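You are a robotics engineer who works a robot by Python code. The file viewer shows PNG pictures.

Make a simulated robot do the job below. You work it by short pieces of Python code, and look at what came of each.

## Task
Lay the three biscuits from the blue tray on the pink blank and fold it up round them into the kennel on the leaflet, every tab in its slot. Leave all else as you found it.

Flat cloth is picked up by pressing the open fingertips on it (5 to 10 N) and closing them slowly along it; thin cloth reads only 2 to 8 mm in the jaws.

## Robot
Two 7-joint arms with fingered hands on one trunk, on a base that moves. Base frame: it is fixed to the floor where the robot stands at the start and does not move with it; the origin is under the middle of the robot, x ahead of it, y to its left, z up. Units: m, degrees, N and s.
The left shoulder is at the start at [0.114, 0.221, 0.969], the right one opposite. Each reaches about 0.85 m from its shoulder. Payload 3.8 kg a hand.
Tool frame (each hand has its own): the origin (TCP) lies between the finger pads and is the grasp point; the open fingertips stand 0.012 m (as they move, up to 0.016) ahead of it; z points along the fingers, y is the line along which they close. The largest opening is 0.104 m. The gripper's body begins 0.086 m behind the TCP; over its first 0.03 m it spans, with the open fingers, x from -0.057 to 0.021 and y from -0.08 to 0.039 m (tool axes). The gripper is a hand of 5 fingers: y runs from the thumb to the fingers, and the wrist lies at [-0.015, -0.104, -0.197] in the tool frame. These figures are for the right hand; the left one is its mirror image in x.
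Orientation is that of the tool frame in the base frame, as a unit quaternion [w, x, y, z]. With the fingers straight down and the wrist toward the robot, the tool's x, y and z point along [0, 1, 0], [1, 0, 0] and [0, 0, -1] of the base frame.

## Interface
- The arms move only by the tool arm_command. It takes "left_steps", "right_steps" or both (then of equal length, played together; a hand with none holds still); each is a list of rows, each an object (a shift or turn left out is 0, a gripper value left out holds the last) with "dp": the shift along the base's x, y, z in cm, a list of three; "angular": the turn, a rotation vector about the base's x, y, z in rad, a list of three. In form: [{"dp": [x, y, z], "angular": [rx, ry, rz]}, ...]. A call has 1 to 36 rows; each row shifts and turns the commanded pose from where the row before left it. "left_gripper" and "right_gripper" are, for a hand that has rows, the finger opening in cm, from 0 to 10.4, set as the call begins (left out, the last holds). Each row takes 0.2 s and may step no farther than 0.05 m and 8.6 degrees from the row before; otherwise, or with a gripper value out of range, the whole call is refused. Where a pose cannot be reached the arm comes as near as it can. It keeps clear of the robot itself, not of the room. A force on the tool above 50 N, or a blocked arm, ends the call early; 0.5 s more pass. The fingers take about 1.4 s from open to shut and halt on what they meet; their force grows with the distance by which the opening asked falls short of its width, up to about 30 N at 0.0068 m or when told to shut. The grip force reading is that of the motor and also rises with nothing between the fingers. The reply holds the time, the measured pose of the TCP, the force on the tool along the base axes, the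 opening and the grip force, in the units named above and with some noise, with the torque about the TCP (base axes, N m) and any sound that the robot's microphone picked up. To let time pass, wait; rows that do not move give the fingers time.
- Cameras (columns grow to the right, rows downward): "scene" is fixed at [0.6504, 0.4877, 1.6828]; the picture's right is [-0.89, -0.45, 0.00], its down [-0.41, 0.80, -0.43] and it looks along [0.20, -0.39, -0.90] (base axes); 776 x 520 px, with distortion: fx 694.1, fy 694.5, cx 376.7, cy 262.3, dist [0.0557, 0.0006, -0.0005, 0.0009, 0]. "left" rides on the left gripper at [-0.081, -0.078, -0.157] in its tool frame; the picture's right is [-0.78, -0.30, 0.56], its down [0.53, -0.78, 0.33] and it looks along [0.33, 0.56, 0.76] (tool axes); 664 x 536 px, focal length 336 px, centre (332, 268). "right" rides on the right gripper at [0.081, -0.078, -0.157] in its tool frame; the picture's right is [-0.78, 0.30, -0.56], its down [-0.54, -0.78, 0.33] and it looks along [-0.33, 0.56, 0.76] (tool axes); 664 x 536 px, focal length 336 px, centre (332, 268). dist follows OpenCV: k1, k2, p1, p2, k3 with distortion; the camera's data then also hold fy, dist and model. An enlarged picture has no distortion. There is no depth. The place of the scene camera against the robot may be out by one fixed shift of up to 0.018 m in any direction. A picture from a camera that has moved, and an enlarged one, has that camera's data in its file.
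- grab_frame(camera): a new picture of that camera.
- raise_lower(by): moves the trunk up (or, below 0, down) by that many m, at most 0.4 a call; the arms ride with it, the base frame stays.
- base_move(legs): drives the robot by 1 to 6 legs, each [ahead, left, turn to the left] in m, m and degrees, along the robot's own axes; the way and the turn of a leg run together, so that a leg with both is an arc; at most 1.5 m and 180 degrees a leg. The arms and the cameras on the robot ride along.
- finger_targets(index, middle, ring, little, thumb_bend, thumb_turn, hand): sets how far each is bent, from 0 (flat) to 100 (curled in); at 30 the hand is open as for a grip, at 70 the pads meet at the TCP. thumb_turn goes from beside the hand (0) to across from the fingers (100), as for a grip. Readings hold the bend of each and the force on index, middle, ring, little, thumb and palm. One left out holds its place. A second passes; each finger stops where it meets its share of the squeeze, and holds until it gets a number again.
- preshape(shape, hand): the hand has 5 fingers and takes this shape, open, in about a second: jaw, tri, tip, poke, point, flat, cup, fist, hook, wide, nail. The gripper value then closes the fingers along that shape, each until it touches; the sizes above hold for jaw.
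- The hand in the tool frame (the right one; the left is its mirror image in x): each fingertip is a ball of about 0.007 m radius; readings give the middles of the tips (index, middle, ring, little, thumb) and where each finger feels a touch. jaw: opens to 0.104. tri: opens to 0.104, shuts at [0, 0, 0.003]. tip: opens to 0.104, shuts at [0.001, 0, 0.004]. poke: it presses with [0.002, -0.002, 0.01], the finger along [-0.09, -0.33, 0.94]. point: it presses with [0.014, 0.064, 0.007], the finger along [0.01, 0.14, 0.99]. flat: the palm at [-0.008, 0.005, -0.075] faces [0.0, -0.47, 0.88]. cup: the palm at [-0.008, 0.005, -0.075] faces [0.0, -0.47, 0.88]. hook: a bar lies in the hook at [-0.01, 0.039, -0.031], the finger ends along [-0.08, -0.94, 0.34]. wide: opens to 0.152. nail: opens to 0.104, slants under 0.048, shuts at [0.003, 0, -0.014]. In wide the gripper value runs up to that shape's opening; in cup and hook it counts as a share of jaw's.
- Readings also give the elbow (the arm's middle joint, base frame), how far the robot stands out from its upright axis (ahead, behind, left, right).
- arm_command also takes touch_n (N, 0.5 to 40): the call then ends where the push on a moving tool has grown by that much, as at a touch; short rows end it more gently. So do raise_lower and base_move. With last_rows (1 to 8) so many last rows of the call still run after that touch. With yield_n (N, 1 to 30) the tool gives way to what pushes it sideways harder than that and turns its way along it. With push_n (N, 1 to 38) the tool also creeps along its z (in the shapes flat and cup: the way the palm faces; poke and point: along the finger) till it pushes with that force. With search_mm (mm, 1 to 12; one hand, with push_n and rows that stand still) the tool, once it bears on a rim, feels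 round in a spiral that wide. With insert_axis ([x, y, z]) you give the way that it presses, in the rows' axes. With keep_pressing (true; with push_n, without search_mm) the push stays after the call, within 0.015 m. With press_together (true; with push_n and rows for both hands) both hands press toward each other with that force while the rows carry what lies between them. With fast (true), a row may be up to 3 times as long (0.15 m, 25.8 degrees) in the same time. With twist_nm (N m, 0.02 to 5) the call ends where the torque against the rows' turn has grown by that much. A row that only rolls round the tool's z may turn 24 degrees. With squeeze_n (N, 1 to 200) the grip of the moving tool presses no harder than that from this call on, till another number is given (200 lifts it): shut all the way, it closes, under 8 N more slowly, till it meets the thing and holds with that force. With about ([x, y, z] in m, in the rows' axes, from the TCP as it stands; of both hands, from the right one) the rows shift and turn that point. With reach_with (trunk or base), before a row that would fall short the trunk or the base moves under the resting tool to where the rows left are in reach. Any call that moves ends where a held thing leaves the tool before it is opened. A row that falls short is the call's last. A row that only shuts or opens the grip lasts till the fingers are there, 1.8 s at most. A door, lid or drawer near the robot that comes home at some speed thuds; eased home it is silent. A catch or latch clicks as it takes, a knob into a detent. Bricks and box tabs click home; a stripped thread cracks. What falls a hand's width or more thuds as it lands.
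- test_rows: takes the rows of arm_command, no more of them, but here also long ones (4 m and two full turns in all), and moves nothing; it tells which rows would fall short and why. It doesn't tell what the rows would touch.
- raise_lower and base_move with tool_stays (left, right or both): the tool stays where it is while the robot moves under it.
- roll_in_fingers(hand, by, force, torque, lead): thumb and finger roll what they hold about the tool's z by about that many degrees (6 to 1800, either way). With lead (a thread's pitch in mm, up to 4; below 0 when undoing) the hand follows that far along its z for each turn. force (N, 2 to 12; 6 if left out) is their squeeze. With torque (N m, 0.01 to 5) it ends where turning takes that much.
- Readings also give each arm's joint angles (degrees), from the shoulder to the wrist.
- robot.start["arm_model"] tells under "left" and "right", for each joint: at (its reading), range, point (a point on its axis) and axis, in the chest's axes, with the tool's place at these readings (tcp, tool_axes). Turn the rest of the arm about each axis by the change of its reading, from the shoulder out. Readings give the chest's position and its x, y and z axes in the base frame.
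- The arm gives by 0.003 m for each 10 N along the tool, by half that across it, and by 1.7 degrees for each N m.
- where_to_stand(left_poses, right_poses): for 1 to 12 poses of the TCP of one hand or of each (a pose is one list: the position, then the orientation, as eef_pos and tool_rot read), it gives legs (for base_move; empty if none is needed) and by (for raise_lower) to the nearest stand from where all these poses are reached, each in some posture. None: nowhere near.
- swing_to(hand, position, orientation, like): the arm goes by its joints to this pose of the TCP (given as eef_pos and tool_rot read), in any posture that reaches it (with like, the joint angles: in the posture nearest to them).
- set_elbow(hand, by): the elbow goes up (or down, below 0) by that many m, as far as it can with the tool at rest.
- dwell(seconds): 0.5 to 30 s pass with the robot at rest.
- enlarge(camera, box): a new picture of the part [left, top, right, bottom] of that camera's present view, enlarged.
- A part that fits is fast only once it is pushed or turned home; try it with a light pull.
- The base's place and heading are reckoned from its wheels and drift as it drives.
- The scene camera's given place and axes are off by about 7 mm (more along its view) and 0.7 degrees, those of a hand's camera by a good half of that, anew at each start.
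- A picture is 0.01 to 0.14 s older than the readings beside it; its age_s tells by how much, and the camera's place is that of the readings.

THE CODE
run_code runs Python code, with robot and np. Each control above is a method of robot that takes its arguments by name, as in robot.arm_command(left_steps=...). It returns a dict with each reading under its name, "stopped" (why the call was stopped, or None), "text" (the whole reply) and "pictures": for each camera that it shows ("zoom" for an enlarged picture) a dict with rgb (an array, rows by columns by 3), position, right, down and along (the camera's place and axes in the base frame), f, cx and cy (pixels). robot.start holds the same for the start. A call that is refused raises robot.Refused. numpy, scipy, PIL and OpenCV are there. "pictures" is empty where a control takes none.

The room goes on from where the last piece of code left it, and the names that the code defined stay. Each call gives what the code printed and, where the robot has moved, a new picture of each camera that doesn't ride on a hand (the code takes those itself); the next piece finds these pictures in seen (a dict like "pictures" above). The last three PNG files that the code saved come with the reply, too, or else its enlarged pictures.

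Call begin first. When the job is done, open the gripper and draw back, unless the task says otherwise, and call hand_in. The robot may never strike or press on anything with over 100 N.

Request:
begin()

```text
The code runs in /workdir/runs/start0.
time: 0.0
left_eef_pos: [0.439, 0.3126, 0.9213]
left_tool_rot: [0.001, 0.707, 0.707, 0.0]
left_force: [0.5, 0.5, 0.9]
left_ft_torque: [-0.01, 0.0, 0.05]
left_grip_width: 0.1034
left_grasp_force: 0.0
left_shape: jaw
left_bend: [30.0, 30.0, 30.0, 30.0, 30.0, 97.0]
left_finger forces: [0.0, 0.0, 0.0, 0.0, 0.0, 0.1]
left_fingertips: [[-0.0054, 0.0582, 0.0027], [0.0105, 0.059, 0.0039], [0.0285, 0.0599, -0.0004], [0.0438, 0.0572, -0.019], [-0.0004, -0.0586, 0.0019]]
left_joint angles: [46.1, 61.9, 19.0, 136.7, 73.6, -112.7, 35.6]
left_elbow: [0.1904, 0.4812, 0.8648]
right_eef_pos: [0.5699, -0.1679, 0.8926]
right_tool_rot: [0.0, 0.707, 0.707, 0.0]
right_force: [0.2, 0.2, 0.0]
right_ft_torque: [0.02, 0.0, 0.01]
right_grip_width: 0.1036
right_grasp_force: 0.1
right_shape: jaw
right_bend: [30.0, 30.0, 30.0, 30.0, 30.0, 97.0]
right_finger forces: [0.1, 0.0, 0.1, 0.0, 0.0, 0.0]
right_fingertips: [[0.0053, 0.0586, 0.0029], [-0.0111, 0.0589, 0.0044], [-0.0279, 0.0592, -0.0001], [-0.0427, 0.0571, -0.0195], [0.0005, -0.0592, 0.0017]]
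right_joint angles: [77.3, 32.1, -26.7, 117.4, 40.9, -115.0, 39.9]
right_elbow: [0.3373, -0.3657, 0.8481]
trunk travel left (down, up): [-0.075, 0.381]
robot x, y, heading: [-0.0018, -0.0009, -0.0]
stands out: [0.646, 0.316, 0.562, 0.44]
chest position: [0.0771, -0.001, 0.9842]
chest axes: [[0.9295, 0.0, -0.3689], [0.0, 1.0, -0.0001], [0.3689, 0.0001, 0.9295]]
at 0 s; pictures: scene
```

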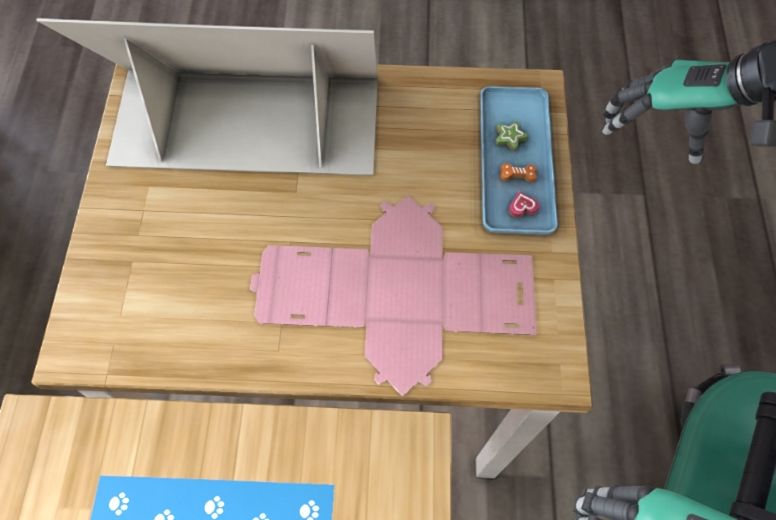

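```python
from PIL import Image
import cv2, json
print(robot.start.keys())
for k,v in robot.start.items():
    if k not in ('pictures','text'): print(k, v)
sc = robot.start['pictures']['scene']
print({k:v for k,v in sc.items() if k!='rgb'})
r = robot.enlarge(camera='scene', box=[230,180,560,410])
Image.fromarray(r['pictures']['zoom']['rgb']).save('z1.png')
print(r['pictures']['zoom']['rgb'].shape, {k:v for k,v in r['pictures']['zoom'].items() if k!='rgb'})
for c in ['left','right']:
    r = robot.grab_frame(camera=c)
    Image.fromarray(r['pictures'][c]['rgb']).save(c+'.png')
    print({k:v for k,v in r['pictures'][c].items() if k!='rgb'})
```

```text
dict_keys(['stopped', 'text', 'time', 'left_eef_pos', 'left_tool_rot', 'left_force', 'left_ft_torque', 'left_grip_width', 'left_grasp_force', 'left_shape', 'left_bend', 'left_finger forces', 'left_fingertips', 'left_joint angles', 'left_elbow', 'right_eef_pos', 'right_tool_rot', 'right_force', 'right_ft_torque', 'right_grip_width', 'right_grasp_force', 'right_shape', 'right_bend', 'right_finger forces', 'right_fingertips', 'right_joint angles', 'right_elbow', 'trunk travel left (down, up)', 'robot x, y, heading', 'stands out', 'chest position', 'chest axes', 'pictures', 'arm_model'])
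stopped None
time 0.0
left_eef_pos [0.439, 0.3126, 0.9213]
left_tool_rot [0.001, 0.707, 0.707, 0.0]
left_force [0.5, 0.5, 0.9]
left_ft_torque [-0.01, 0.0, 0.05]
left_grip_width 0.1034
left_grasp_force 0.0
left_shape jaw
left_bend [30.0, 30.0, 30.0, 30.0, 30.0, 97.0]
left_finger forces [0.0, 0.0, 0.0, 0.0, 0.0, 0.1]
left_fingertips [[-0.0054, 0.0582, 0.0027], [0.0105, 0.059, 0.0039], [0.0285, 0.0599, -0.0004], [0.0438, 0.0572, -0.019], [-0.0004, -0.0586, 0.0019]]
left_joint angles [46.1, 61.9, 19.0, 136.7, 73.6, -112.7, 35.6]
left_elbow [0.1904, 0.4812, 0.8648]
right_eef_pos [0.5699, -0.1679, 0.8926]
right_tool_rot [0.0, 0.707, 0.707, 0.0]
right_force [0.2, 0.2, 0.0]
right_ft_torque [0.02, 0.0, 0.01]
right_grip_width 0.1036
right_grasp_force 0.1
right_shape jaw
right_bend [30.0, 30.0, 30.0, 30.0, 30.0, 97.0]
right_finger forces [0.1, 0.0, 0.1, 0.0, 0.0, 0.0]
right_fingertips [[0.0053, 0.0586, 0.0029], [-0.0111, 0.0589, 0.0044], [-0.0279, 0.0592, -0.0001], [-0.0427, 0.0571, -0.0195], [0.0005, -0.0592, 0.0017]]
right_joint angles [77.3, 32.1, -26.7, 117.4, 40.9, -115.0, 39.9]
right_elbow [0.3373, -0.3657, 0.8481]
trunk travel left (down, up) [-0.075, 0.381]
robot x, y, heading [-0.0018, -0.0009, -0.0]
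stands out [0.646, 0.316, 0.562, 0.44]
chest position [0.0771, -0.001, 0.9842]
chest axes [[0.9295, 0.0, -0.3689], [0.0, 1.0, -0.0001], [0.3689, 0.0001, 0.9295]]
arm_model {'left': {'at': [46.1, 61.93, 18.95, 136.73, 73.59, -112.68, 35.65], 'range': [[-66.0, 170.0], [-23.0, 147.0], [-147.0, 147.0], [2.0, 144.0], [-164.0, 164.0], [-115.0, 115.0], [-172.0, 172.0]], 'point': [[0.0396, 0.152, 0.0002], [0.0396, 0.221, 0.0002], [0.0693, 0.2984, -0.0284], [0.1519, 0.4832, -0.069], [0.1748, 0.448, 0.0316], [0.1884, 0.328, 0.2191], [0.2354, 0.328, 0.1905]], 'axis': [[0.0, -1.0, -0.0001], [0.6932, 0.0, 0.7208], [-0.3392, -0.8824, 0.3262], [0.8266, -0.4451, -0.3444], [-0.0608, 0.5378, -0.8409], [-0.3032, -0.8126, -0.4977], [-0.854, 0.0, 0.5203]], 'slides': [False, False, False, False, False, False, False], 'tcp': [0.3583, 0.3131, 0.0743], 'tool_axes': [[0.0, 1.0, 0.0001], [0.9295, 0.0, 0.3689], [0.3689, 0.0001, -0.9295]]}, 'right': {'at': [77.26, 32.11, -26.69, 117.38, 40.9, -114.96, 39.95], 'range': [[-66.0, 170.0], [-23.0, 147.0], [-147.0, 147.0], [2.0, 144.0], [-164.0, 164.0], [-115.0, 115.0], [-172.0, 172.0]], 'point': [[0.0396, -0.1521, 0.0001], [0.0396, -0.2212, 0.0001], [0.112, -0.2677, -0.0162], [0.2936, -0.3651, -0.0301], [0.3213, -0.3128, 0.0615], [0.3216, -0.1829, 0.2428], [0.3686, -0.1829, 0.2142]], 'axis': [[0.0, -1.0, -0.0001], [-0.2202, 0.0, -0.9755], [0.8263, -0.5315, -0.1865], [-0.3643, -0.7568, 0.5427], [0.0015, 0.5822, 0.813], [0.3344, -0.7665, 0.5483], [0.8538, 0.0, -0.5206]], 'slides': [False, False, False, False, False, False, False], 'tcp': [0.4914, -0.1679, 0.0979], 'tool_axes': [[-0.0001, 1.0, -0.0002], [0.9296, 0.0002, 0.3685], [0.3685, -0.0001, -0.9296]]}}
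{'position': array([0.6504, 0.4877, 1.6828]), 'right': array([-0.8917, -0.4526,  0.    ]), 'down': array([-0.4077,  0.8033, -0.4342]), 'along': array([ 0.1965, -0.3872, -0.9008]), 'f': 694.1, 'cx': 376.7, 'cy': 262.3, 'fy': 694.5, 'dist': array([ 0.0557,  0.0006, -0.0005,  0.0009,  0.    ]), 'model': 'radial', 'age_s': 0.118}
(519, 776, 3) {'position': array([0.6504, 0.4877, 1.6828]), 'right': array([-0.8917, -0.4526,  0.    ]), 'down': array([-0.4077,  0.8033, -0.4342]), 'along': array([ 0.1965, -0.3872, -0.9008]), 'f': 1571.7, 'cx': 347.0, 'cy': 185.9, 'age_s': 0.118}
{'position': array([0.3593, 0.2313, 1.0762]), 'right': array([-0.2956, -0.7768, -0.556 ]), 'down': array([-0.7765,  0.5344, -0.3338]), 'along': array([ 0.5564,  0.3331, -0.7612]), 'f': 336.3, 'cx': 332.0, 'cy': 268.0, 'age_s': 0.103}
{'position': array([ 0.4922, -0.0862,  1.0488]), 'right': array([ 0.2961, -0.7751,  0.558 ]), 'down': array([-0.7769, -0.5353, -0.3315]), 'along': array([ 0.5557, -0.3355, -0.7608]), 'f': 336.3, 'cx': 332.0, 'cy': 268.0, 'age_s': 0.094}
at 0 s; pictures: z1.png, left.png, right.png
```

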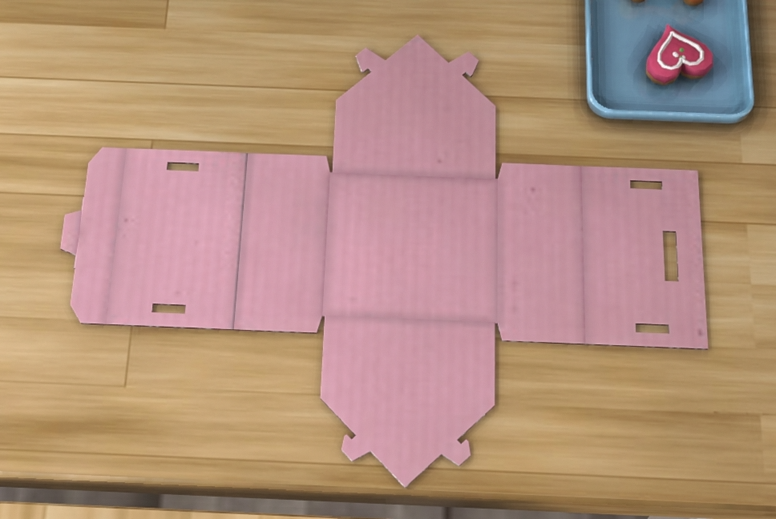

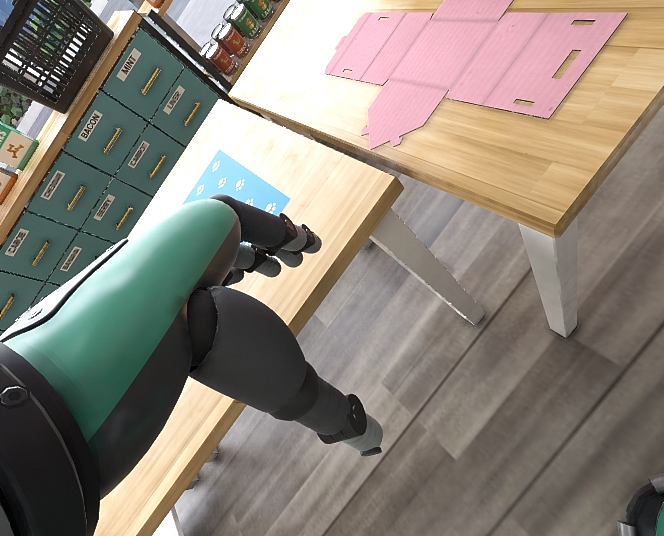

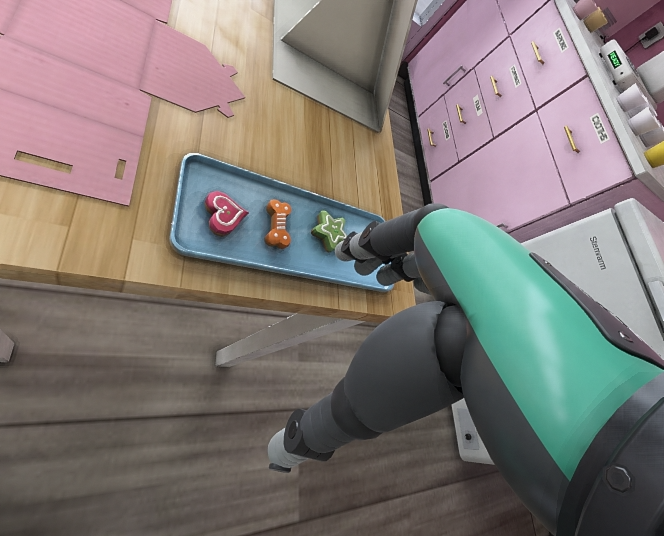

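```python
def sv(r, name, cam=None):
    p = r['pictures']
    k = cam or ('zoom' if 'zoom' in p else list(p)[0])
    Image.fromarray(p[k]['rgb']).save(name)
    return p[k]
a=sv(robot.enlarge(camera='scene', box=[20,0,420,200]),'z1.png')
b=sv(robot.enlarge(camera='scene', box=[60,380,400,520]),'z2.png')
c=sv(robot.enlarge(camera='left', box=[120,80,420,320]),'z3.png')
```

```text
at 0 s; pictures: z1.png, z2.png, z3.png
```

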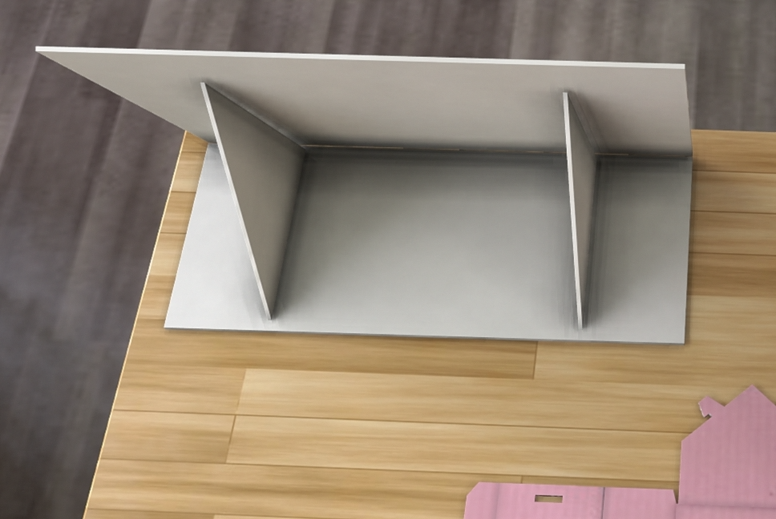

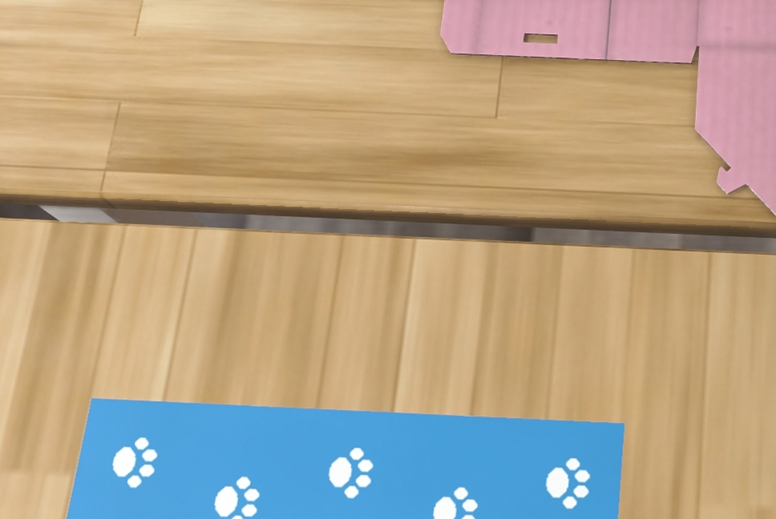

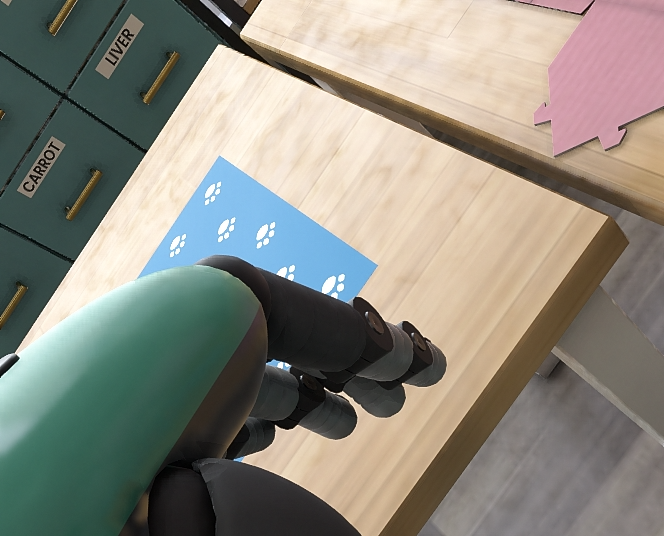

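```python
def ray(p,u,v):
    f=p['f']; fy=p.get('fy',f)
    if 'dist' in p and p['dist'] is not None and np.any(np.array(p['dist'])!=0):
        K=np.array([[f,0,p['cx']],[0,fy,p['cy']],[0,0,1.]])
        x,y=cv2.undistortPoints(np.array([[[u,v]]],float),K,np.array(p['dist'],float))[0,0]
    else:
        x=(u-p['cx'])/f; y=(v-p['cy'])/fy
    d=np.array(p['along'])+x*np.array(p['right'])+y*np.array(p['down'])
    return np.array(p['position'],float), d/np.linalg.norm(d)
def onz(p,u,v,z):
    o,d=ray(p,u,v); return o+d*(z-o[2])/d[2]
def tri(obs):
    A=np.zeros((3,3));b=np.zeros(3);R=[]
    for p,u,v in obs:
        o,d=ray(p,u,v);M=np.eye(3)-np.outer(d,d);A+=M;b+=M@o;R.append((o,M))
    X=np.linalg.solve(A,b)
    return X,[float(np.linalg.norm(M@(X-o))) for o,M in R]
def proj(p,X):
    X=np.array(X,float)-np.array(p['position'])
    z=X@np.array(p['along']);x=X@np.array(p['right'])/z;y=X@np.array(p['down'])/z
    if 'dist' in p and p['dist'] is not None:
        k1,k2,p1,p2,k3=p['dist'];r2=x*x+y*y
        s=1+k1*r2+k2*r2*r2+k3*r2**3
        x,y=x*s+2*p1*x*y+p2*(r2+2*x*x), y*s+p1*(r2+2*y*y)+2*p2*x*y
    return np.array([p['cx']+p['f']*x,p['cy']+p.get('fy',p['f'])*y])
np.set_printoptions(precision=4,suppress=True,linewidth=160)
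S0=robot.start['pictures']['scene']
L0=robot.grab_frame(camera='left')['pictures']['left']
R0=robot.grab_frame(camera='right')['pictures']['right']
print(tri([(S0,534,256),(L0,628,13),(R0,130,205)]))
print(tri([(S0,536,334),(L0,548,119)]))
print(tri([(S0,409,196),(R0,245,97)]))
print(tri([(S0,402,396),(L0,370,150)]))
print('table corner',tri([(S0,591,407),(L0,556,228)]))
print('table corner',tri([(S0,563,70),(R0,415,306)]))
print('stand corner',tri([(S0,374,174),(R0,273,79)]))
print('stand corner',tri([(S0,378,79),(R0,380,131)]))
print('table2 corner',tri([(S0,451,413),(L0,396,177)]))
```

```text
(array([ 0.6474, -0.0208,  0.7509]), [0.006792544239853998, 0.005082082418080117, 0.004181478559306844])
(array([0.6017, 0.0894, 0.7473]), [0.005000994977929524, 0.0050009949779295316])
(array([ 0.8573, -0.0338,  0.7473]), [0.00648537945516859, 0.006485379455168496])
(array([0.7306, 0.2547, 0.7482]), [0.0037986605889129463, 0.0037986605889128505])
table corner (array([0.4975, 0.152 , 0.7458]), [0.004335019632767218, 0.0043350196327671614])
table corner (array([ 0.7332, -0.3551,  0.7623]), [0.010594583668851198, 0.010594583668851104])
stand corner (array([ 0.9248, -0.045 ,  0.7458]), [0.007262700323915254, 0.00726270032391533])
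stand corner (array([ 1.0076, -0.2189,  0.7455]), [0.00593391984173546, 0.005933919841735433])
table2 corner (array([0.6616, 0.2452, 0.7477]), [0.0036135009867706066, 0.003613500986770621])
at 0 s; pictures: none, as the robot has not moved
```

```python
def projN(p,X):
    X=X-np.array(p['position'])
    z=X@np.array(p['along']);x=X@np.array(p['right'])/z;y=X@np.array(p['down'])/z
    if 'dist' in p and p['dist'] is not None:
        k1,k2,p1,p2,k3=p['dist'];r2=x*x+y*y
        s=1+k1*r2+k2*r2*r2+k3*r2**3
        x,y=x*s+2*p1*x*y+p2*(r2+2*x*x), y*s+p1*(r2+2*y*y)+2*p2*x*y
    return p['cx']+p['f']*x,p['cy']+p.get('fy',p['f'])*y
ZT=0.747
pts={'tA':(591,407),'tB':(563,70),'tC':(33,383),'tD':(116,65),'bl_r_top':(534,256),'bl_r_bot':(536,334),'bl_l_top':(268,246),'bl_l_bot':(258,322),'apexT':(409,196),'apexB':(402,396),
'b1':(370,257),'b2':(443,259),'b3':(443,323),'b4':(366,320),'star':(511,135),'bone':(518,172),'heart':(524,205),'st1':(374,174),'st2':(378,79),'st3':(107,166),'t2':(451,413),'t2b':(5,395)}
for k,(u,v) in pts.items(): print(k,onz(S0,u,v,ZT))
Z=robot.enlarge(camera='scene', box=[240,185,400,300])['pictures']['zoom']
Image.fromarray(Z['rgb']).save('z1.png')
Z=robot.enlarge(camera='scene', box=[420,240,560,345])['pictures']['zoom']
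Image.fromarray(Z['rgb']).save('z2.png')
Z=robot.enlarge(camera='scene', box=[345,315,465,405])['pictures']['zoom']
Image.fromarray(Z['rgb']).save('z3.png')
```

```text
tA [0.4985 0.1479 0.747 ]
tB [ 0.7357 -0.3838  0.747 ]
tC [1.1899 0.4606 0.747 ]
tD [ 1.4219 -0.0464  0.747 ]
bl_r_top [ 0.6491 -0.0305  0.747 ]
bl_r_bot [0.6016 0.0839 0.747 ]
bl_l_top [1.0135 0.1355 0.747 ]
bl_l_bot [0.9634 0.2473 0.747 ]
apexT [ 0.8616 -0.0403  0.747 ]
apexB [0.7319 0.2507 0.747 ]
b1 [0.8675 0.0821 0.747 ]
b2 [0.7684 0.0356 0.747 ]
b3 [0.726  0.1286 0.747 ]
b4 [0.8266 0.1746 0.747 ]
star [ 0.7634 -0.2195  0.747 ]
bone [ 0.7263 -0.1583  0.747 ]
heart [ 0.6952 -0.1061  0.747 ]
st1 [ 0.929  -0.0517  0.747 ]
st2 [ 1.0097 -0.225   0.747 ]
st3 [1.3136 0.1282 0.747 ]
t2 [0.6628 0.2415 0.747 ]
t2b [1.2122 0.4901 0.747 ]
at 0 s; pictures: z1.png, z2.png, z3.png
```

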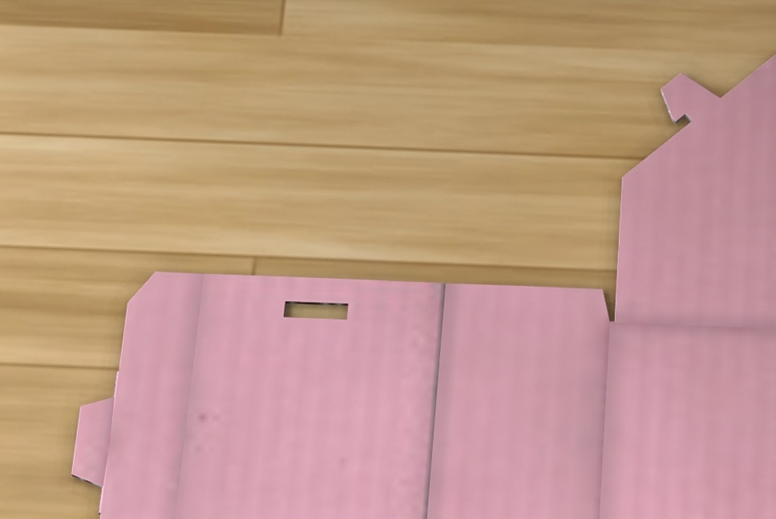

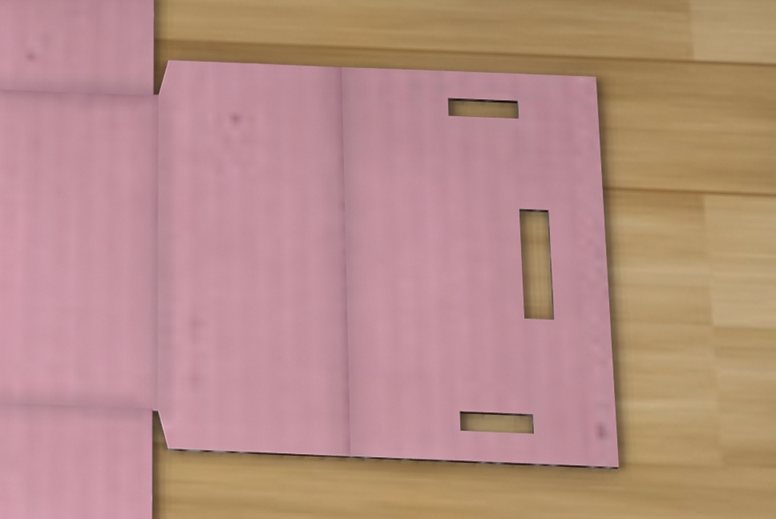

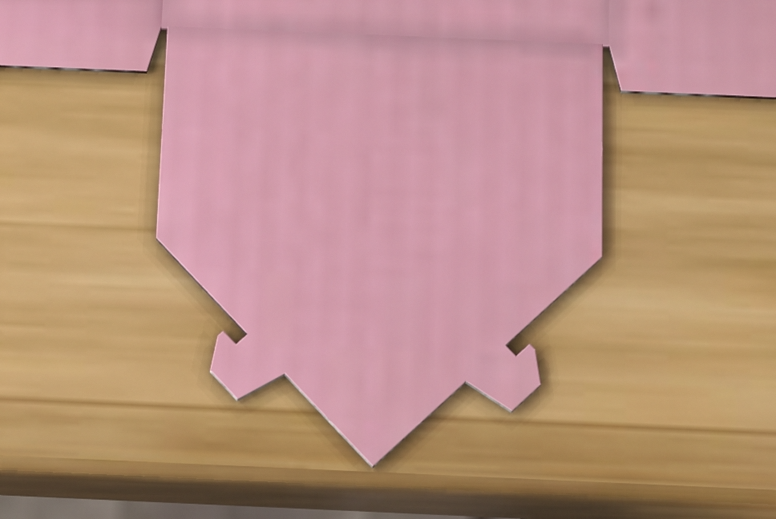

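```python
from PIL import ImageDraw
C0=np.array([0.797,0.105,ZT]); th=np.radians(24.7)
U=np.array([np.cos(th),np.sin(th),0]);V=np.array([-np.sin(th),np.cos(th),0]);W=np.array([0,0,1.])
def rect(ps,urng,vrng,res,z=0.0,C=None,UU=None,VV=None,grid=0.02):
    C=C0 if C is None else C; UU=U if UU is None else UU; VV=V if VV is None else VV
    us=np.arange(urng[0],urng[1],res);vs=np.arange(vrng[1],vrng[0],-res)
    uu,vv=np.meshgrid(us,vs)
    X=C+uu[...,None]*UU+vv[...,None]*VV+z*W
    out=np.zeros(uu.shape+(3,),np.uint8)
    for p in ps:
        mx,my=projN(p,X)
        im=cv2.remap(p['rgb'],mx.astype(np.float32),my.astype(np.float32),cv2.INTER_CUBIC)
        h,w=p['rgb'].shape[:2]
        ok=(mx>1)&(mx<w-2)&(my>1)&(my<h-2)&((X-p['position'])@p['along']>0)
        out[ok]=im[ok]
    I=Image.fromarray(out);d=ImageDraw.Draw(I)
    if grid:
        for g in np.arange(np.ceil(urng[0]/grid)*grid,urng[1],grid):
            x=(g-urng[0])/res;d.line([x,0,x,8],fill=(0,0,0));d.text((x+2,8),'%d'%round(g*1000),fill=(0,0,0))
            for g2 in np.arange(np.ceil(vrng[0]/grid)*grid,vrng[1],grid):
                y=(vrng[1]-g2)/res;d.point([(x,y),(x+1,y),(x-1,y),(x,y+1),(x,y-1)],fill=(0,0,255))
        for g in np.arange(np.ceil(vrng[0]/grid)*grid,vrng[1],grid):
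            y=(vrng[1]-g)/res;d.line([0,y,8,y],fill=(0,0,0));d.text((10,y-5),'%d'%round(g*1000),fill=(0,0,0))
    return I
ZS=[robot.enlarge(camera='scene', box=b)['pictures']['zoom'] for b in ([230,180,560,410],[240,235,390,335],[420,240,560,345],[345,315,465,405],[345,188,465,268],[345,245,465,335])]
rect(ZS,(-0.2,0.02),(-0.08,0.08),0.0002,z=0.002,grid=0.01).save('z1.png')
rect(ZS,(0.02,0.25),(-0.08,0.08),0.0002,z=0.002,grid=0.01).save('z2.png')
rect(ZS,(-0.08,0.08),(-0.18,0.18),0.0003,z=0.002,grid=0.01).save('z3.png')
```

```text
at 0 s; pictures: z1.png, z2.png, z3.png
```

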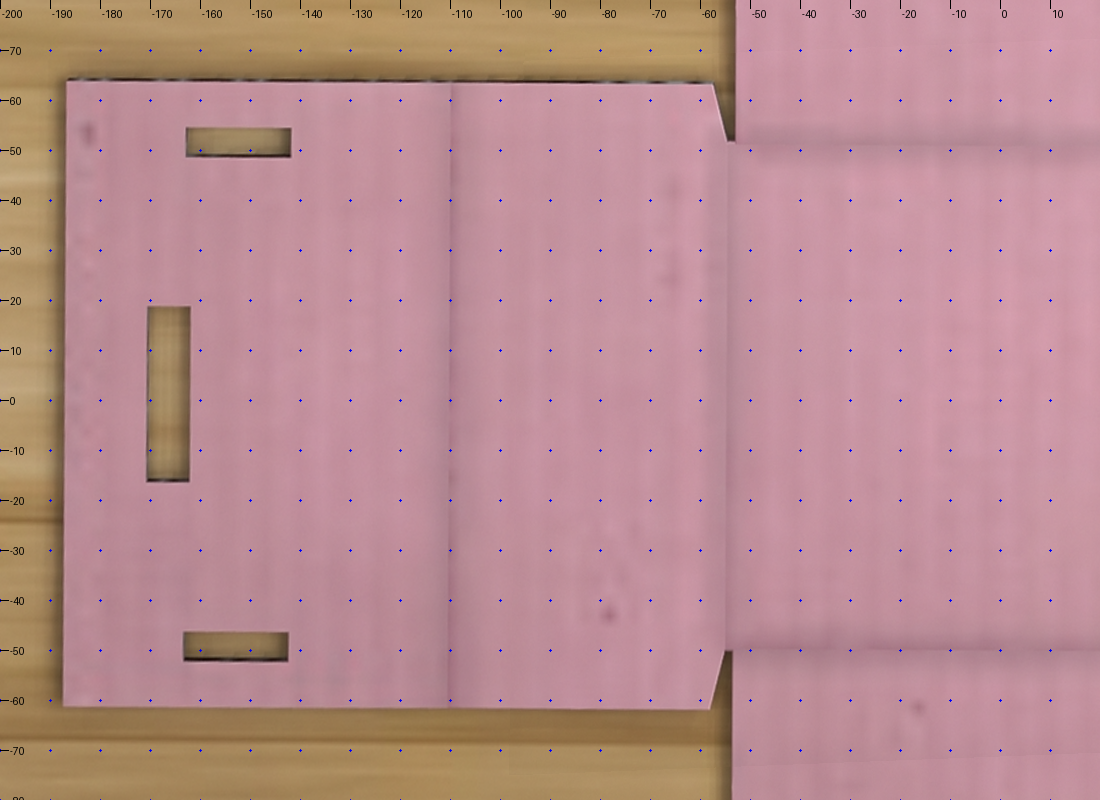

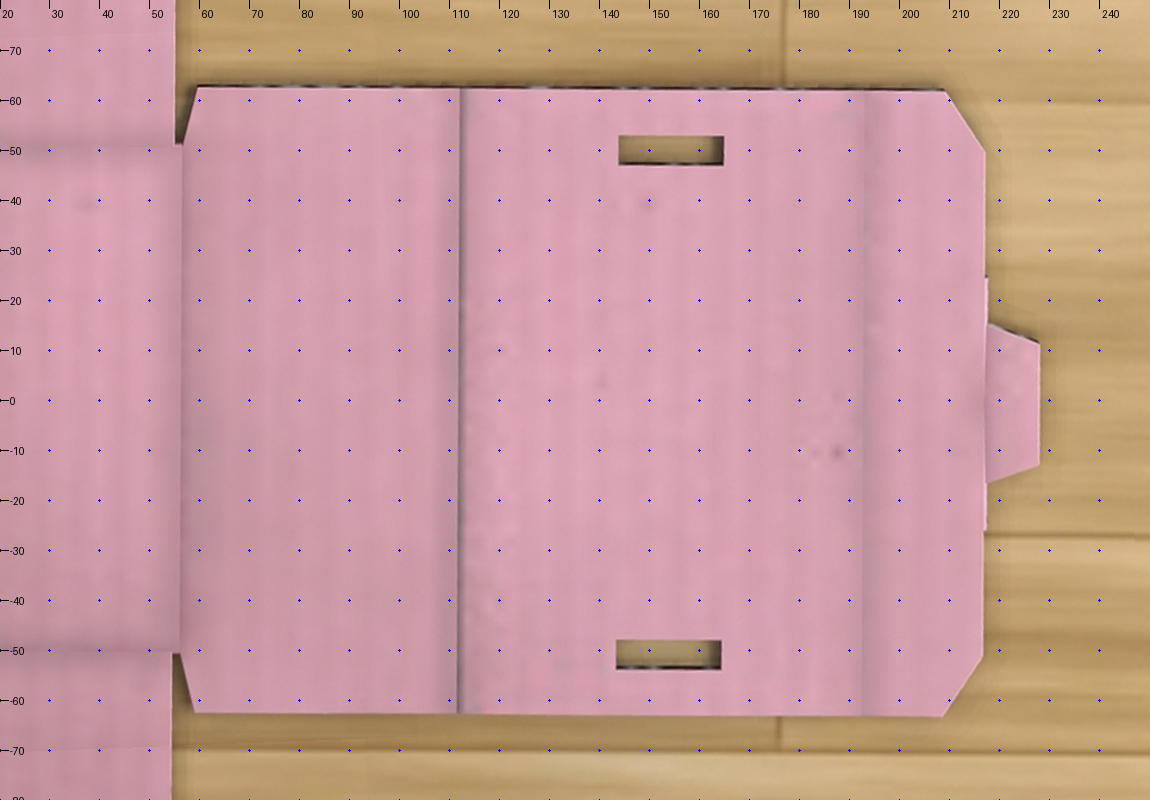

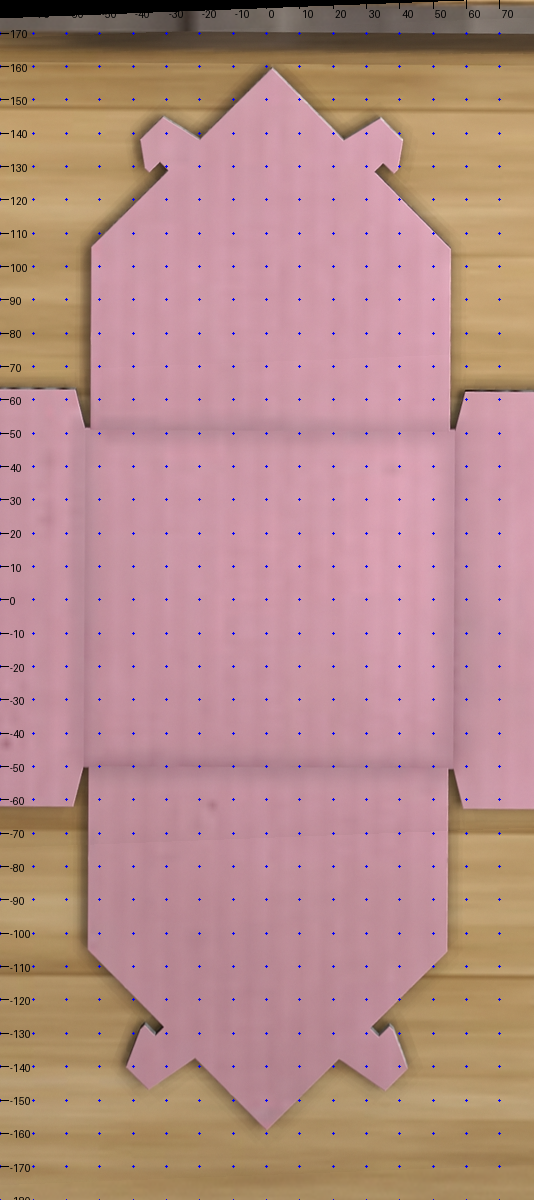

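```python
def T(X):
    X=np.array(X,float)-C0; return np.array([X@U,X@V,X[2]])
def B(u,v,w): return C0+u*U+v*V+w*W
for k,(u,v) in {'cab1':(432,205),'cab2':(408,75),'appl1':(452,403),'appl2':(461,460),'appl3':(495,463),'leg':(218,365)}.items():
    X=onz(R0,u,v,0);print(k,X,T(X))
for k,(u,v) in {'leg1':(560,337),'leg2':(478,325),'drawers':(215,100),'dr2':(130,235)}.items():
    X=onz(L0,u,v,0);print(k,X,T(X))
for k,(u,v) in {'base1':(722,372),'base2':(690,400),'base3':(672,470),'leg':(487,477)}.items():
    print(k,onz(S0,u,v,0.0),onz(S0,u,v,0.25))
for k,(u,v) in pts.items(): print(k,T(onz(S0,u,v,ZT)))
print(T([0,0,0]))
sv(robot.enlarge(camera='right', box=[330,0,664,270]),'z1.png');
sv(robot.enlarge(camera='left', box=[0,0,330,270]),'z2.png');
```

```text
cab1 [ 2.046 -1.003  0.   ] [ 0.6717 -1.5285 -0.747 ]
cab2 [ 3.0135 -0.5663  0.    ] [ 1.7332 -1.5361 -0.747 ]
appl1 [ 1.0198 -1.3346  0.    ] [-0.3991 -1.4009 -0.747 ]
appl2 [ 0.8139 -1.4234  0.    ] [-0.6234 -1.3956 -0.747 ]
appl3 [ 0.8744 -1.6559  0.    ] [-0.6655 -1.6321 -0.747 ]
leg [ 0.7242 -0.3141  0.    ] [-0.2413 -0.3503 -0.747 ]
leg1 [0.5347 0.1565 0.    ] [-0.2168  0.1564 -0.747 ]
leg2 [0.6605 0.3191 0.    ] [-0.0345  0.2516 -0.747 ]
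drawers [3.1695 1.1341 0.    ] [ 2.5855 -0.0565 -0.747 ]
dr2 [2.5695 2.2699 0.    ] [ 2.515   1.2262 -0.747 ]
base1 [ 0.1228 -0.3529  0.    ] [ 0.2012 -0.2281  0.25  ]
base2 [ 0.1722 -0.2488  0.    ] [ 0.2433 -0.1394  0.25  ]
base3 [ 0.1643 -0.0685  0.    ] [0.2365 0.0141 0.25  ]
leg [0.5375 0.143  0.    ] [0.5542 0.1942 0.25  ]
tA [-0.2533  0.1637  0.    ]
tB [-0.2599 -0.4185  0.    ]
tC [0.5055 0.1589 0.    ]
tD [ 0.5044 -0.3987  0.    ]
bl_r_top [-0.191  -0.0613  0.    ]
bl_r_bot [-0.1863  0.0624  0.    ]
bl_l_top [ 0.2094 -0.0628  0.    ]
bl_l_bot [0.2107 0.0598 0.    ]
apexT [-0.002 -0.159  0.   ]
apexB [0.0018 0.1595 0.    ]
b1 [ 0.0545 -0.0502  0.    ]
b2 [-0.055  -0.0511  0.    ]
b3 [-0.0547  0.0511  0.    ]
b4 [0.0559 0.0508 0.    ]
star [-0.1662 -0.2808  0.    ]
bone [-0.1743 -0.2097  0.    ]
heart [-0.1807 -0.1493  0.    ]
st1 [ 0.0544 -0.1975 -0.    ]
st2 [ 0.0553 -0.3887  0.    ]
st3 [ 0.479  -0.1948  0.    ]
t2 [-0.0649  0.1801  0.    ]
t2b [0.5382 0.1764 0.    ]
[-0.768   0.2376 -0.747 ]
at 0 s; pictures: z1.png, z2.png
```

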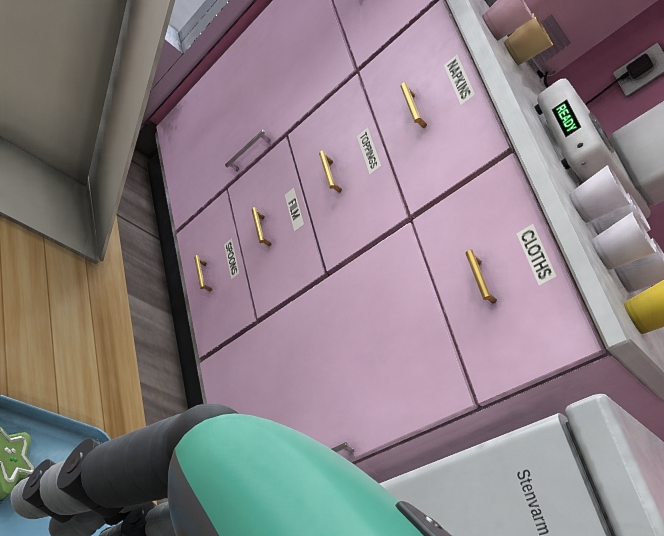

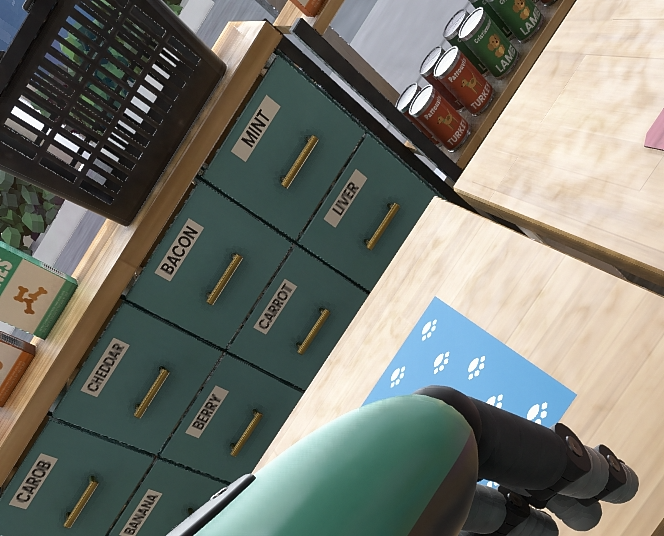

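```python
from scipy.spatial.transform import Rotation as Rot
st=dict(robot.start)
def upd(r):
    global st
    for k,v in r.items():
        if k not in('pictures',): st[k]=v
    if r.get('stopped'): print('STOPPED:',r['stopped'])
    return r
def q2R(q): return Rot.from_quat([q[1],q[2],q[3],q[0]]).as_matrix()
def R2q(R):
    q=Rot.from_matrix(R).as_quat(); return [float(q[3]),float(q[0]),float(q[1]),float(q[2])]
def pose(h): return np.array(st[h+'_eef_pos'],float), q2R(st[h+'_tool_rot'])
def rv(axis,deg):
    a=np.array(axis,float); return Rot.from_rotvec(a/np.linalg.norm(a)*np.radians(deg)).as_matrix()
def mkrows(p0,R0_,p1,R1,step=0.04,astep=7,n=None):
    d=p1-p0; w=Rot.from_matrix(R1@R0_.T).as_rotvec()
    if n is None: n=max(1,int(np.ceil(np.linalg.norm(d)/step)),int(np.ceil(np.degrees(np.linalg.norm(w))/astep)))
    return [{'dp':[float(x) for x in d/n*100],'angular':[float(x) for x in w/n]} for _ in range(n)]
def go(h,p,R=None,step=0.04,astep=7,grip=None,**kw):
    p0,R0_=pose(h)
    if R is None: R=R0_
    rows=mkrows(p0,R0_,np.array(p,float),R,step,astep)
    r=None
    while rows:
        a={h+'_steps':rows[:36]}
        if grip is not None: a[h+'_gripper']=grip
        r=upd(robot.arm_command(**a,**kw)); rows=rows[36:]
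        if r.get('stopped'): break
    p1,R1=pose(h)
    e=np.linalg.norm(p1-p); ea=np.degrees(np.linalg.norm(Rot.from_matrix(R1@R.T).as_rotvec()))
    if (e>0.004 or ea>2) and 'touch_n' not in kw: print('  go',h,'err mm %.1f deg %.1f'%(e*1000,ea))
    return r
def test(h,p,R):
    p0,R0_=pose(h)
    rows=mkrows(p0,R0_,np.array(p,float),R,0.05,8)
    return robot.test_rows(**{h+'_steps':rows})['text']
RD=np.array([[0,1,0],[1,0,0],[0,0,-1.]]).T
# lift hands a bit first
upd(robot.arm_command(left_steps=[{'dp':[0,-1,2.5]}]*3,right_steps=[{'dp':[-2,0,3.5]}]*3))
tgt=B(-0.70,-0.40,0)
print(tgt)
r=upd(robot.base_move(legs=[[0,0,24.7],[0,-0.64,0]]))
print(r['text'])
```

```text
[ 0.3282 -0.5509  0.747 ]
time: 6.1
left_eef_pos: [0.5522, -0.1438, 0.9975]
left_tool_rot: [0.0, 0.536, 0.844, 0.0]
left_force: [-0.6, 0.2, 0.0]
left_ft_torque: [-0.04, -0.03, -0.01]
left_grip_width: 0.1034
left_grasp_force: 0.1
left_shape: jaw
left_bend: [30.0, 30.0, 30.0, 30.0, 30.0, 97.0]
left_finger forces: [0.0, 0.1, 0.1, 0.0, 0.0, 0.1]
left_fingertips: [[-0.0054, 0.0582, 0.0027], [0.0105, 0.059, 0.0039], [0.0285, 0.0599, -0.0004], [0.0438, 0.0572, -0.019], [-0.0004, -0.0586, 0.0019]]
left_joint angles: [90.1, 71.7, -17.4, 128.4, 86.9, -111.5, 45.5]
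left_elbow: [0.2615, -0.0458, 0.9576]
right_eef_pos: [0.8086, -0.5221, 1.0006]
right_tool_rot: [-0.001, 0.536, 0.844, -0.001]
right_force: [-0.4, 0.9, 0.1]
right_ft_torque: [0.02, -0.03, -0.02]
right_grip_width: 0.1037
right_grasp_force: 0.1
right_shape: jaw
right_bend: [30.0, 30.0, 30.0, 30.0, 30.0, 97.0]
right_finger forces: [0.0, 0.0, 0.0, 0.1, 0.0, 0.0]
right_fingertips: [[0.0053, 0.0586, 0.0029], [-0.0111, 0.0589, 0.0044], [-0.0279, 0.0592, -0.0001], [-0.0427, 0.0571, -0.0195], [0.0005, -0.0592, 0.0017]]
right_joint angles: [107.7, 45.5, -41.8, 117.7, 71.2, -115.8, 55.9]
right_elbow: [0.753, -0.8204, 0.977]
trunk travel left (down, up): [-0.075, 0.382]
robot x, y, heading: [0.2784, -0.5875, 25.2]
stands out: [0.587, 0.363, 0.574, 0.493]
chest position: [0.3464, -0.5546, 0.983]
chest axes: [[0.841, 0.395, -0.3697], [-0.4254, 0.905, -0.0009], [0.3343, 0.158, 0.9291]]
at 6 s; pictures: scene
```

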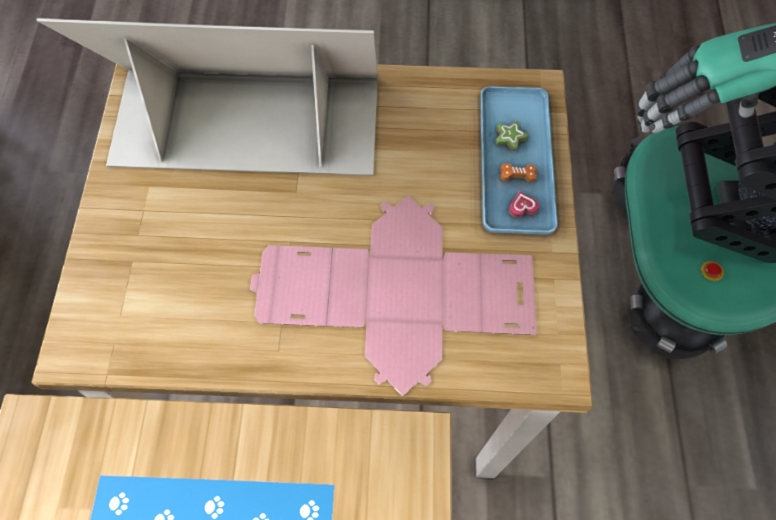

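```python
RT=rv(W,24.7)@RD   # fingers down, wrist toward -U
CAM={'right':dict(p=np.array([0.081,-0.078,-0.157]),al=np.array([-0.3355,0.5557,0.7608])),'left':dict(p=np.array([-0.081,-0.078,-0.157]),al=np.array([0.3331,0.5564,0.7612]))}
for yaw,pit,P in [(55,25,(-0.15,-0.70,0.25)),(65,25,(-0.12,-0.72,0.22)),(45,30,(-0.12,-0.66,0.22)),(55,40,(-0.1,-0.68,0.25))]:
    R=rv(W,yaw)@rv(V,-pit)@RT
    p=B(*P)
    c=p+R@CAM['right']['p'];al=R@CAM['right']['al']
    d=B(0.27,-0.39,0.14)-c;d/=np.linalg.norm(d)
    print(yaw,pit,T(c),al@U,al@V,al[2],'ang',np.degrees(np.arccos(d@al)))
    print(test('right',p,R))
```

```text
55 25 [-0.295  -0.7658  0.3593] 0.7481196847110635 0.48349923659376615 -0.45466999632817673 ang 9.12302338601065
every row is in reach
right fingertips at the last pose, as now bent (base frame): [[0.957, -0.54, 1.019], [0.974, -0.541, 1.019], [0.99, -0.546, 1.022], [1.003, -0.559, 1.039], [0.944, -0.645, 0.97]]
65 25 [-0.2513 -0.81    0.3293] 0.6527953043466446 0.6060634166998596 -0.45466999632817673 ang 11.828439568766079
every row is in reach
right fingertips at the last pose, as now bent (base frame): [[0.983, -0.546, 0.989], [1.0, -0.545, 0.989], [1.017, -0.547, 0.992], [1.032, -0.557, 1.009], [0.988, -0.653, 0.94]]
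45 30 [-0.2805 -0.706   0.317 ] 0.8465131071676026 0.37204445699142913 -0.38102212719920103 ang 8.912050362620935
every row is in reach
right fingertips at the last pose, as now bent (base frame): [[0.976, -0.494, 0.993], [0.992, -0.499, 0.993], [1.008, -0.507, 0.996], [1.018, -0.523, 1.012], [0.946, -0.592, 0.936]]
55 40 [-0.2585 -0.7652  0.3201] 0.7994894769680386 0.5568629030123218 -0.22560953762210867 ang 2.4247286946604096
every row is in reach
right fingertips at the last pose, as now bent (base frame): [[0.993, -0.508, 1.032], [1.009, -0.51, 1.032], [1.026, -0.516, 1.035], [1.038, -0.532, 1.048], [0.982, -0.598, 0.957]]
at 6 s; pictures: scene
```

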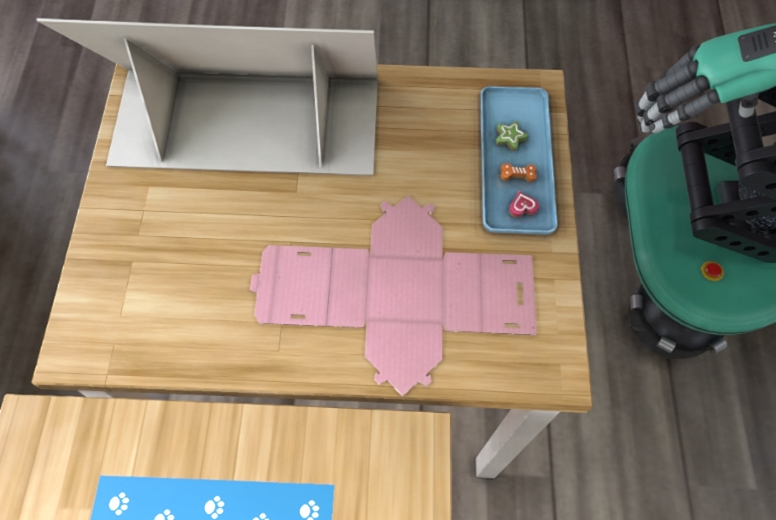

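```python
R=rv(W,55)@rv(V,-25)@RT
go('right',B(-0.10,-0.72,0.22),R)
P=sv(robot.grab_frame(camera='right'),'z1.png')
```

```text
at 9 s; pictures: scene, z1.png
```

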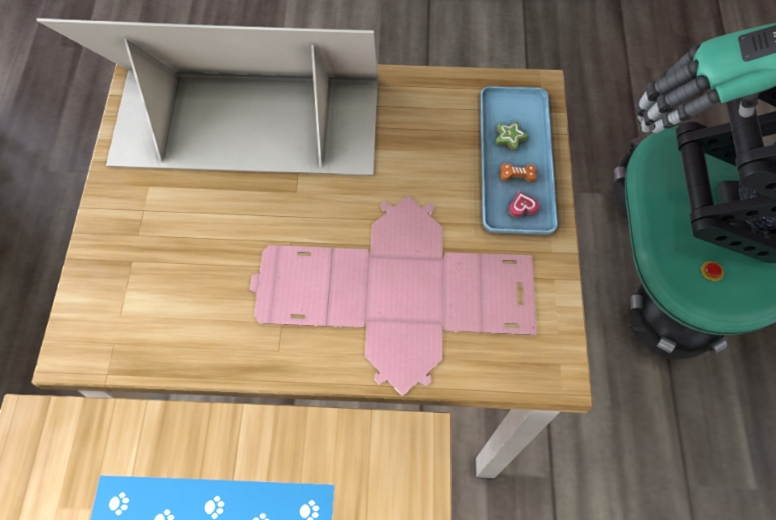

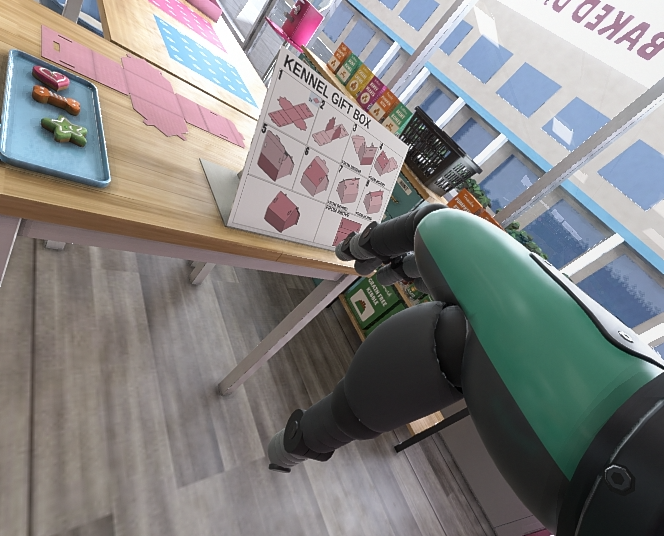

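```python
r=upd(robot.base_move(legs=[[0.10,-0.08,0]]))
for yaw,pit,P in [(80,25,(0.12,-0.66,0.17)),(85,25,(0.15,-0.62,0.15)),(75,25,(0.1,-0.62,0.15))]:
    R=rv(W,yaw)@rv(V,-pit)@RT
    print(test('right',B(*P),R))
```

```text
right hand would fall short: row 3, 4 (row 3: the arm is stretched; short by 0.006 m and 1.0 degrees; no clear posture reaches the last pose from here; it does with the base 0.1 m ahead and 0.0 to the left; it does with the tool turned by [7.0, -26.0, -13.0] degrees about the base axes; with reach_with the robot looks for a place from which the rows are in reach)
right fingertips at the last pose, as now bent (base frame): [[1.161, -0.395, 0.94], [1.177, -0.389, 0.94], [1.194, -0.386, 0.943], [1.211, -0.392, 0.96], [1.194, -0.496, 0.892]]
right hand would fall short: row 4, 5 (row 4: the arm is stretched; short by 0.048 m and 6.0 degrees; no clear posture reaches the last pose from here; it does with the base 0.2 m ahead and 0.0 to the left; with reach_with the robot looks for a place from which the rows are in reach)
right fingertips at the last pose, as now bent (base frame): [[1.167, -0.348, 0.92], [1.183, -0.341, 0.919], [1.199, -0.337, 0.923], [1.217, -0.341, 0.939], [1.209, -0.446, 0.872]]
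every row is in reach
right fingertips at the last pose, as now bent (base frame): [[1.13, -0.365, 0.92], [1.147, -0.361, 0.919], [1.164, -0.36, 0.923], [1.18, -0.367, 0.939], [1.154, -0.469, 0.872]]
at 10 s; pictures: scene
```

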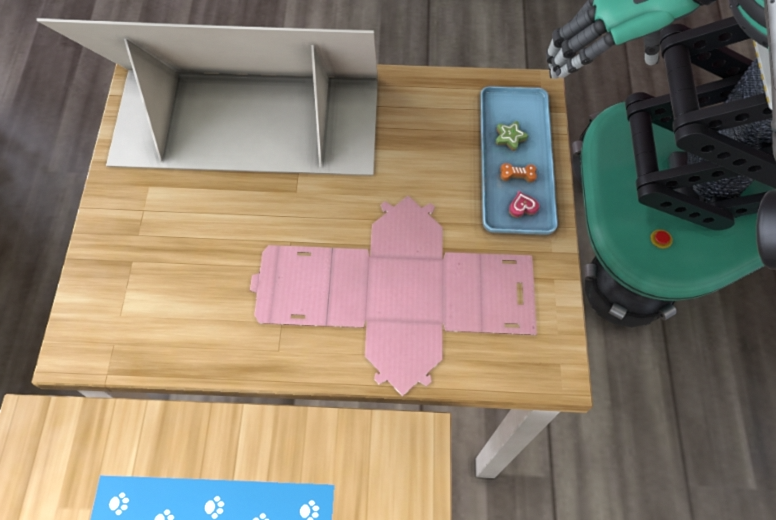

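```python
R=rv(W,75)@rv(V,-25)@RT
go('right',B(0.11,-0.62,0.12),R)
P=sv(robot.grab_frame(camera='right'),'z1.png')
```

```text
go right err mm 11.1 deg 0.8
at 12 s; pictures: scene, z1.png
```

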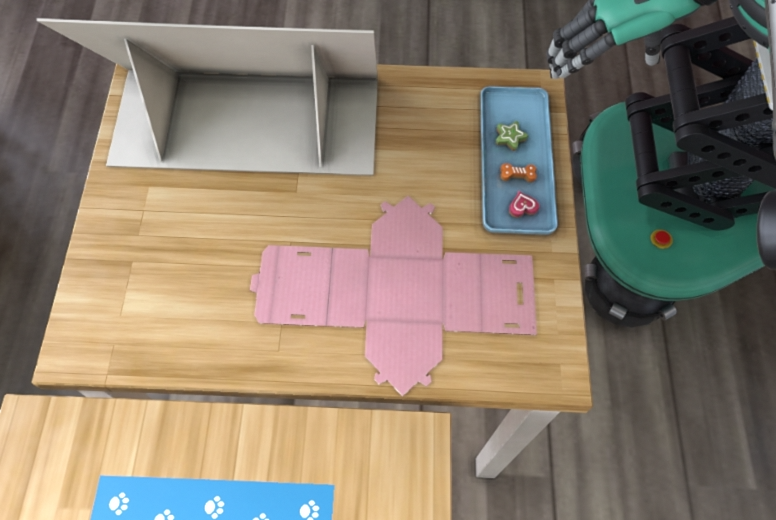

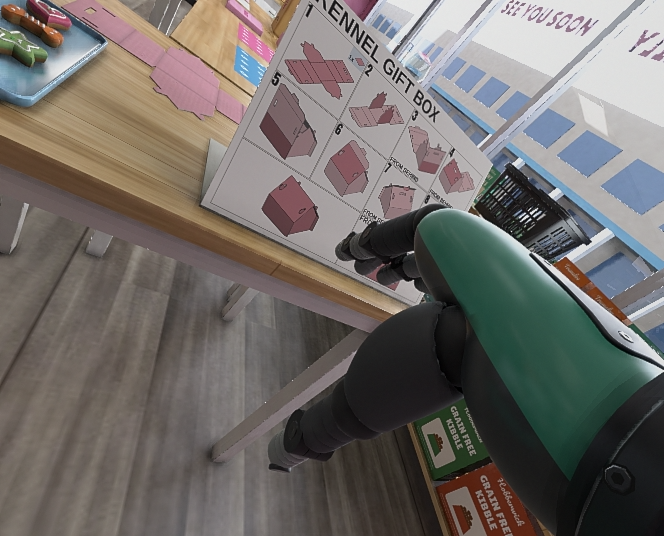

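```python
P1=P
R=rv(W,50)@rv(V,-28)@RT
go('right',B(0.12,-0.66,0.10),R)
P2=sv(robot.grab_frame(camera='right'),'z1.png')
print(st['right_eef_pos'],T(P2['position']))
```

```text
[1.1826, -0.444, 0.8484] [-0.0336 -0.7167  0.2021]
at 13 s; pictures: scene, z1.png
```

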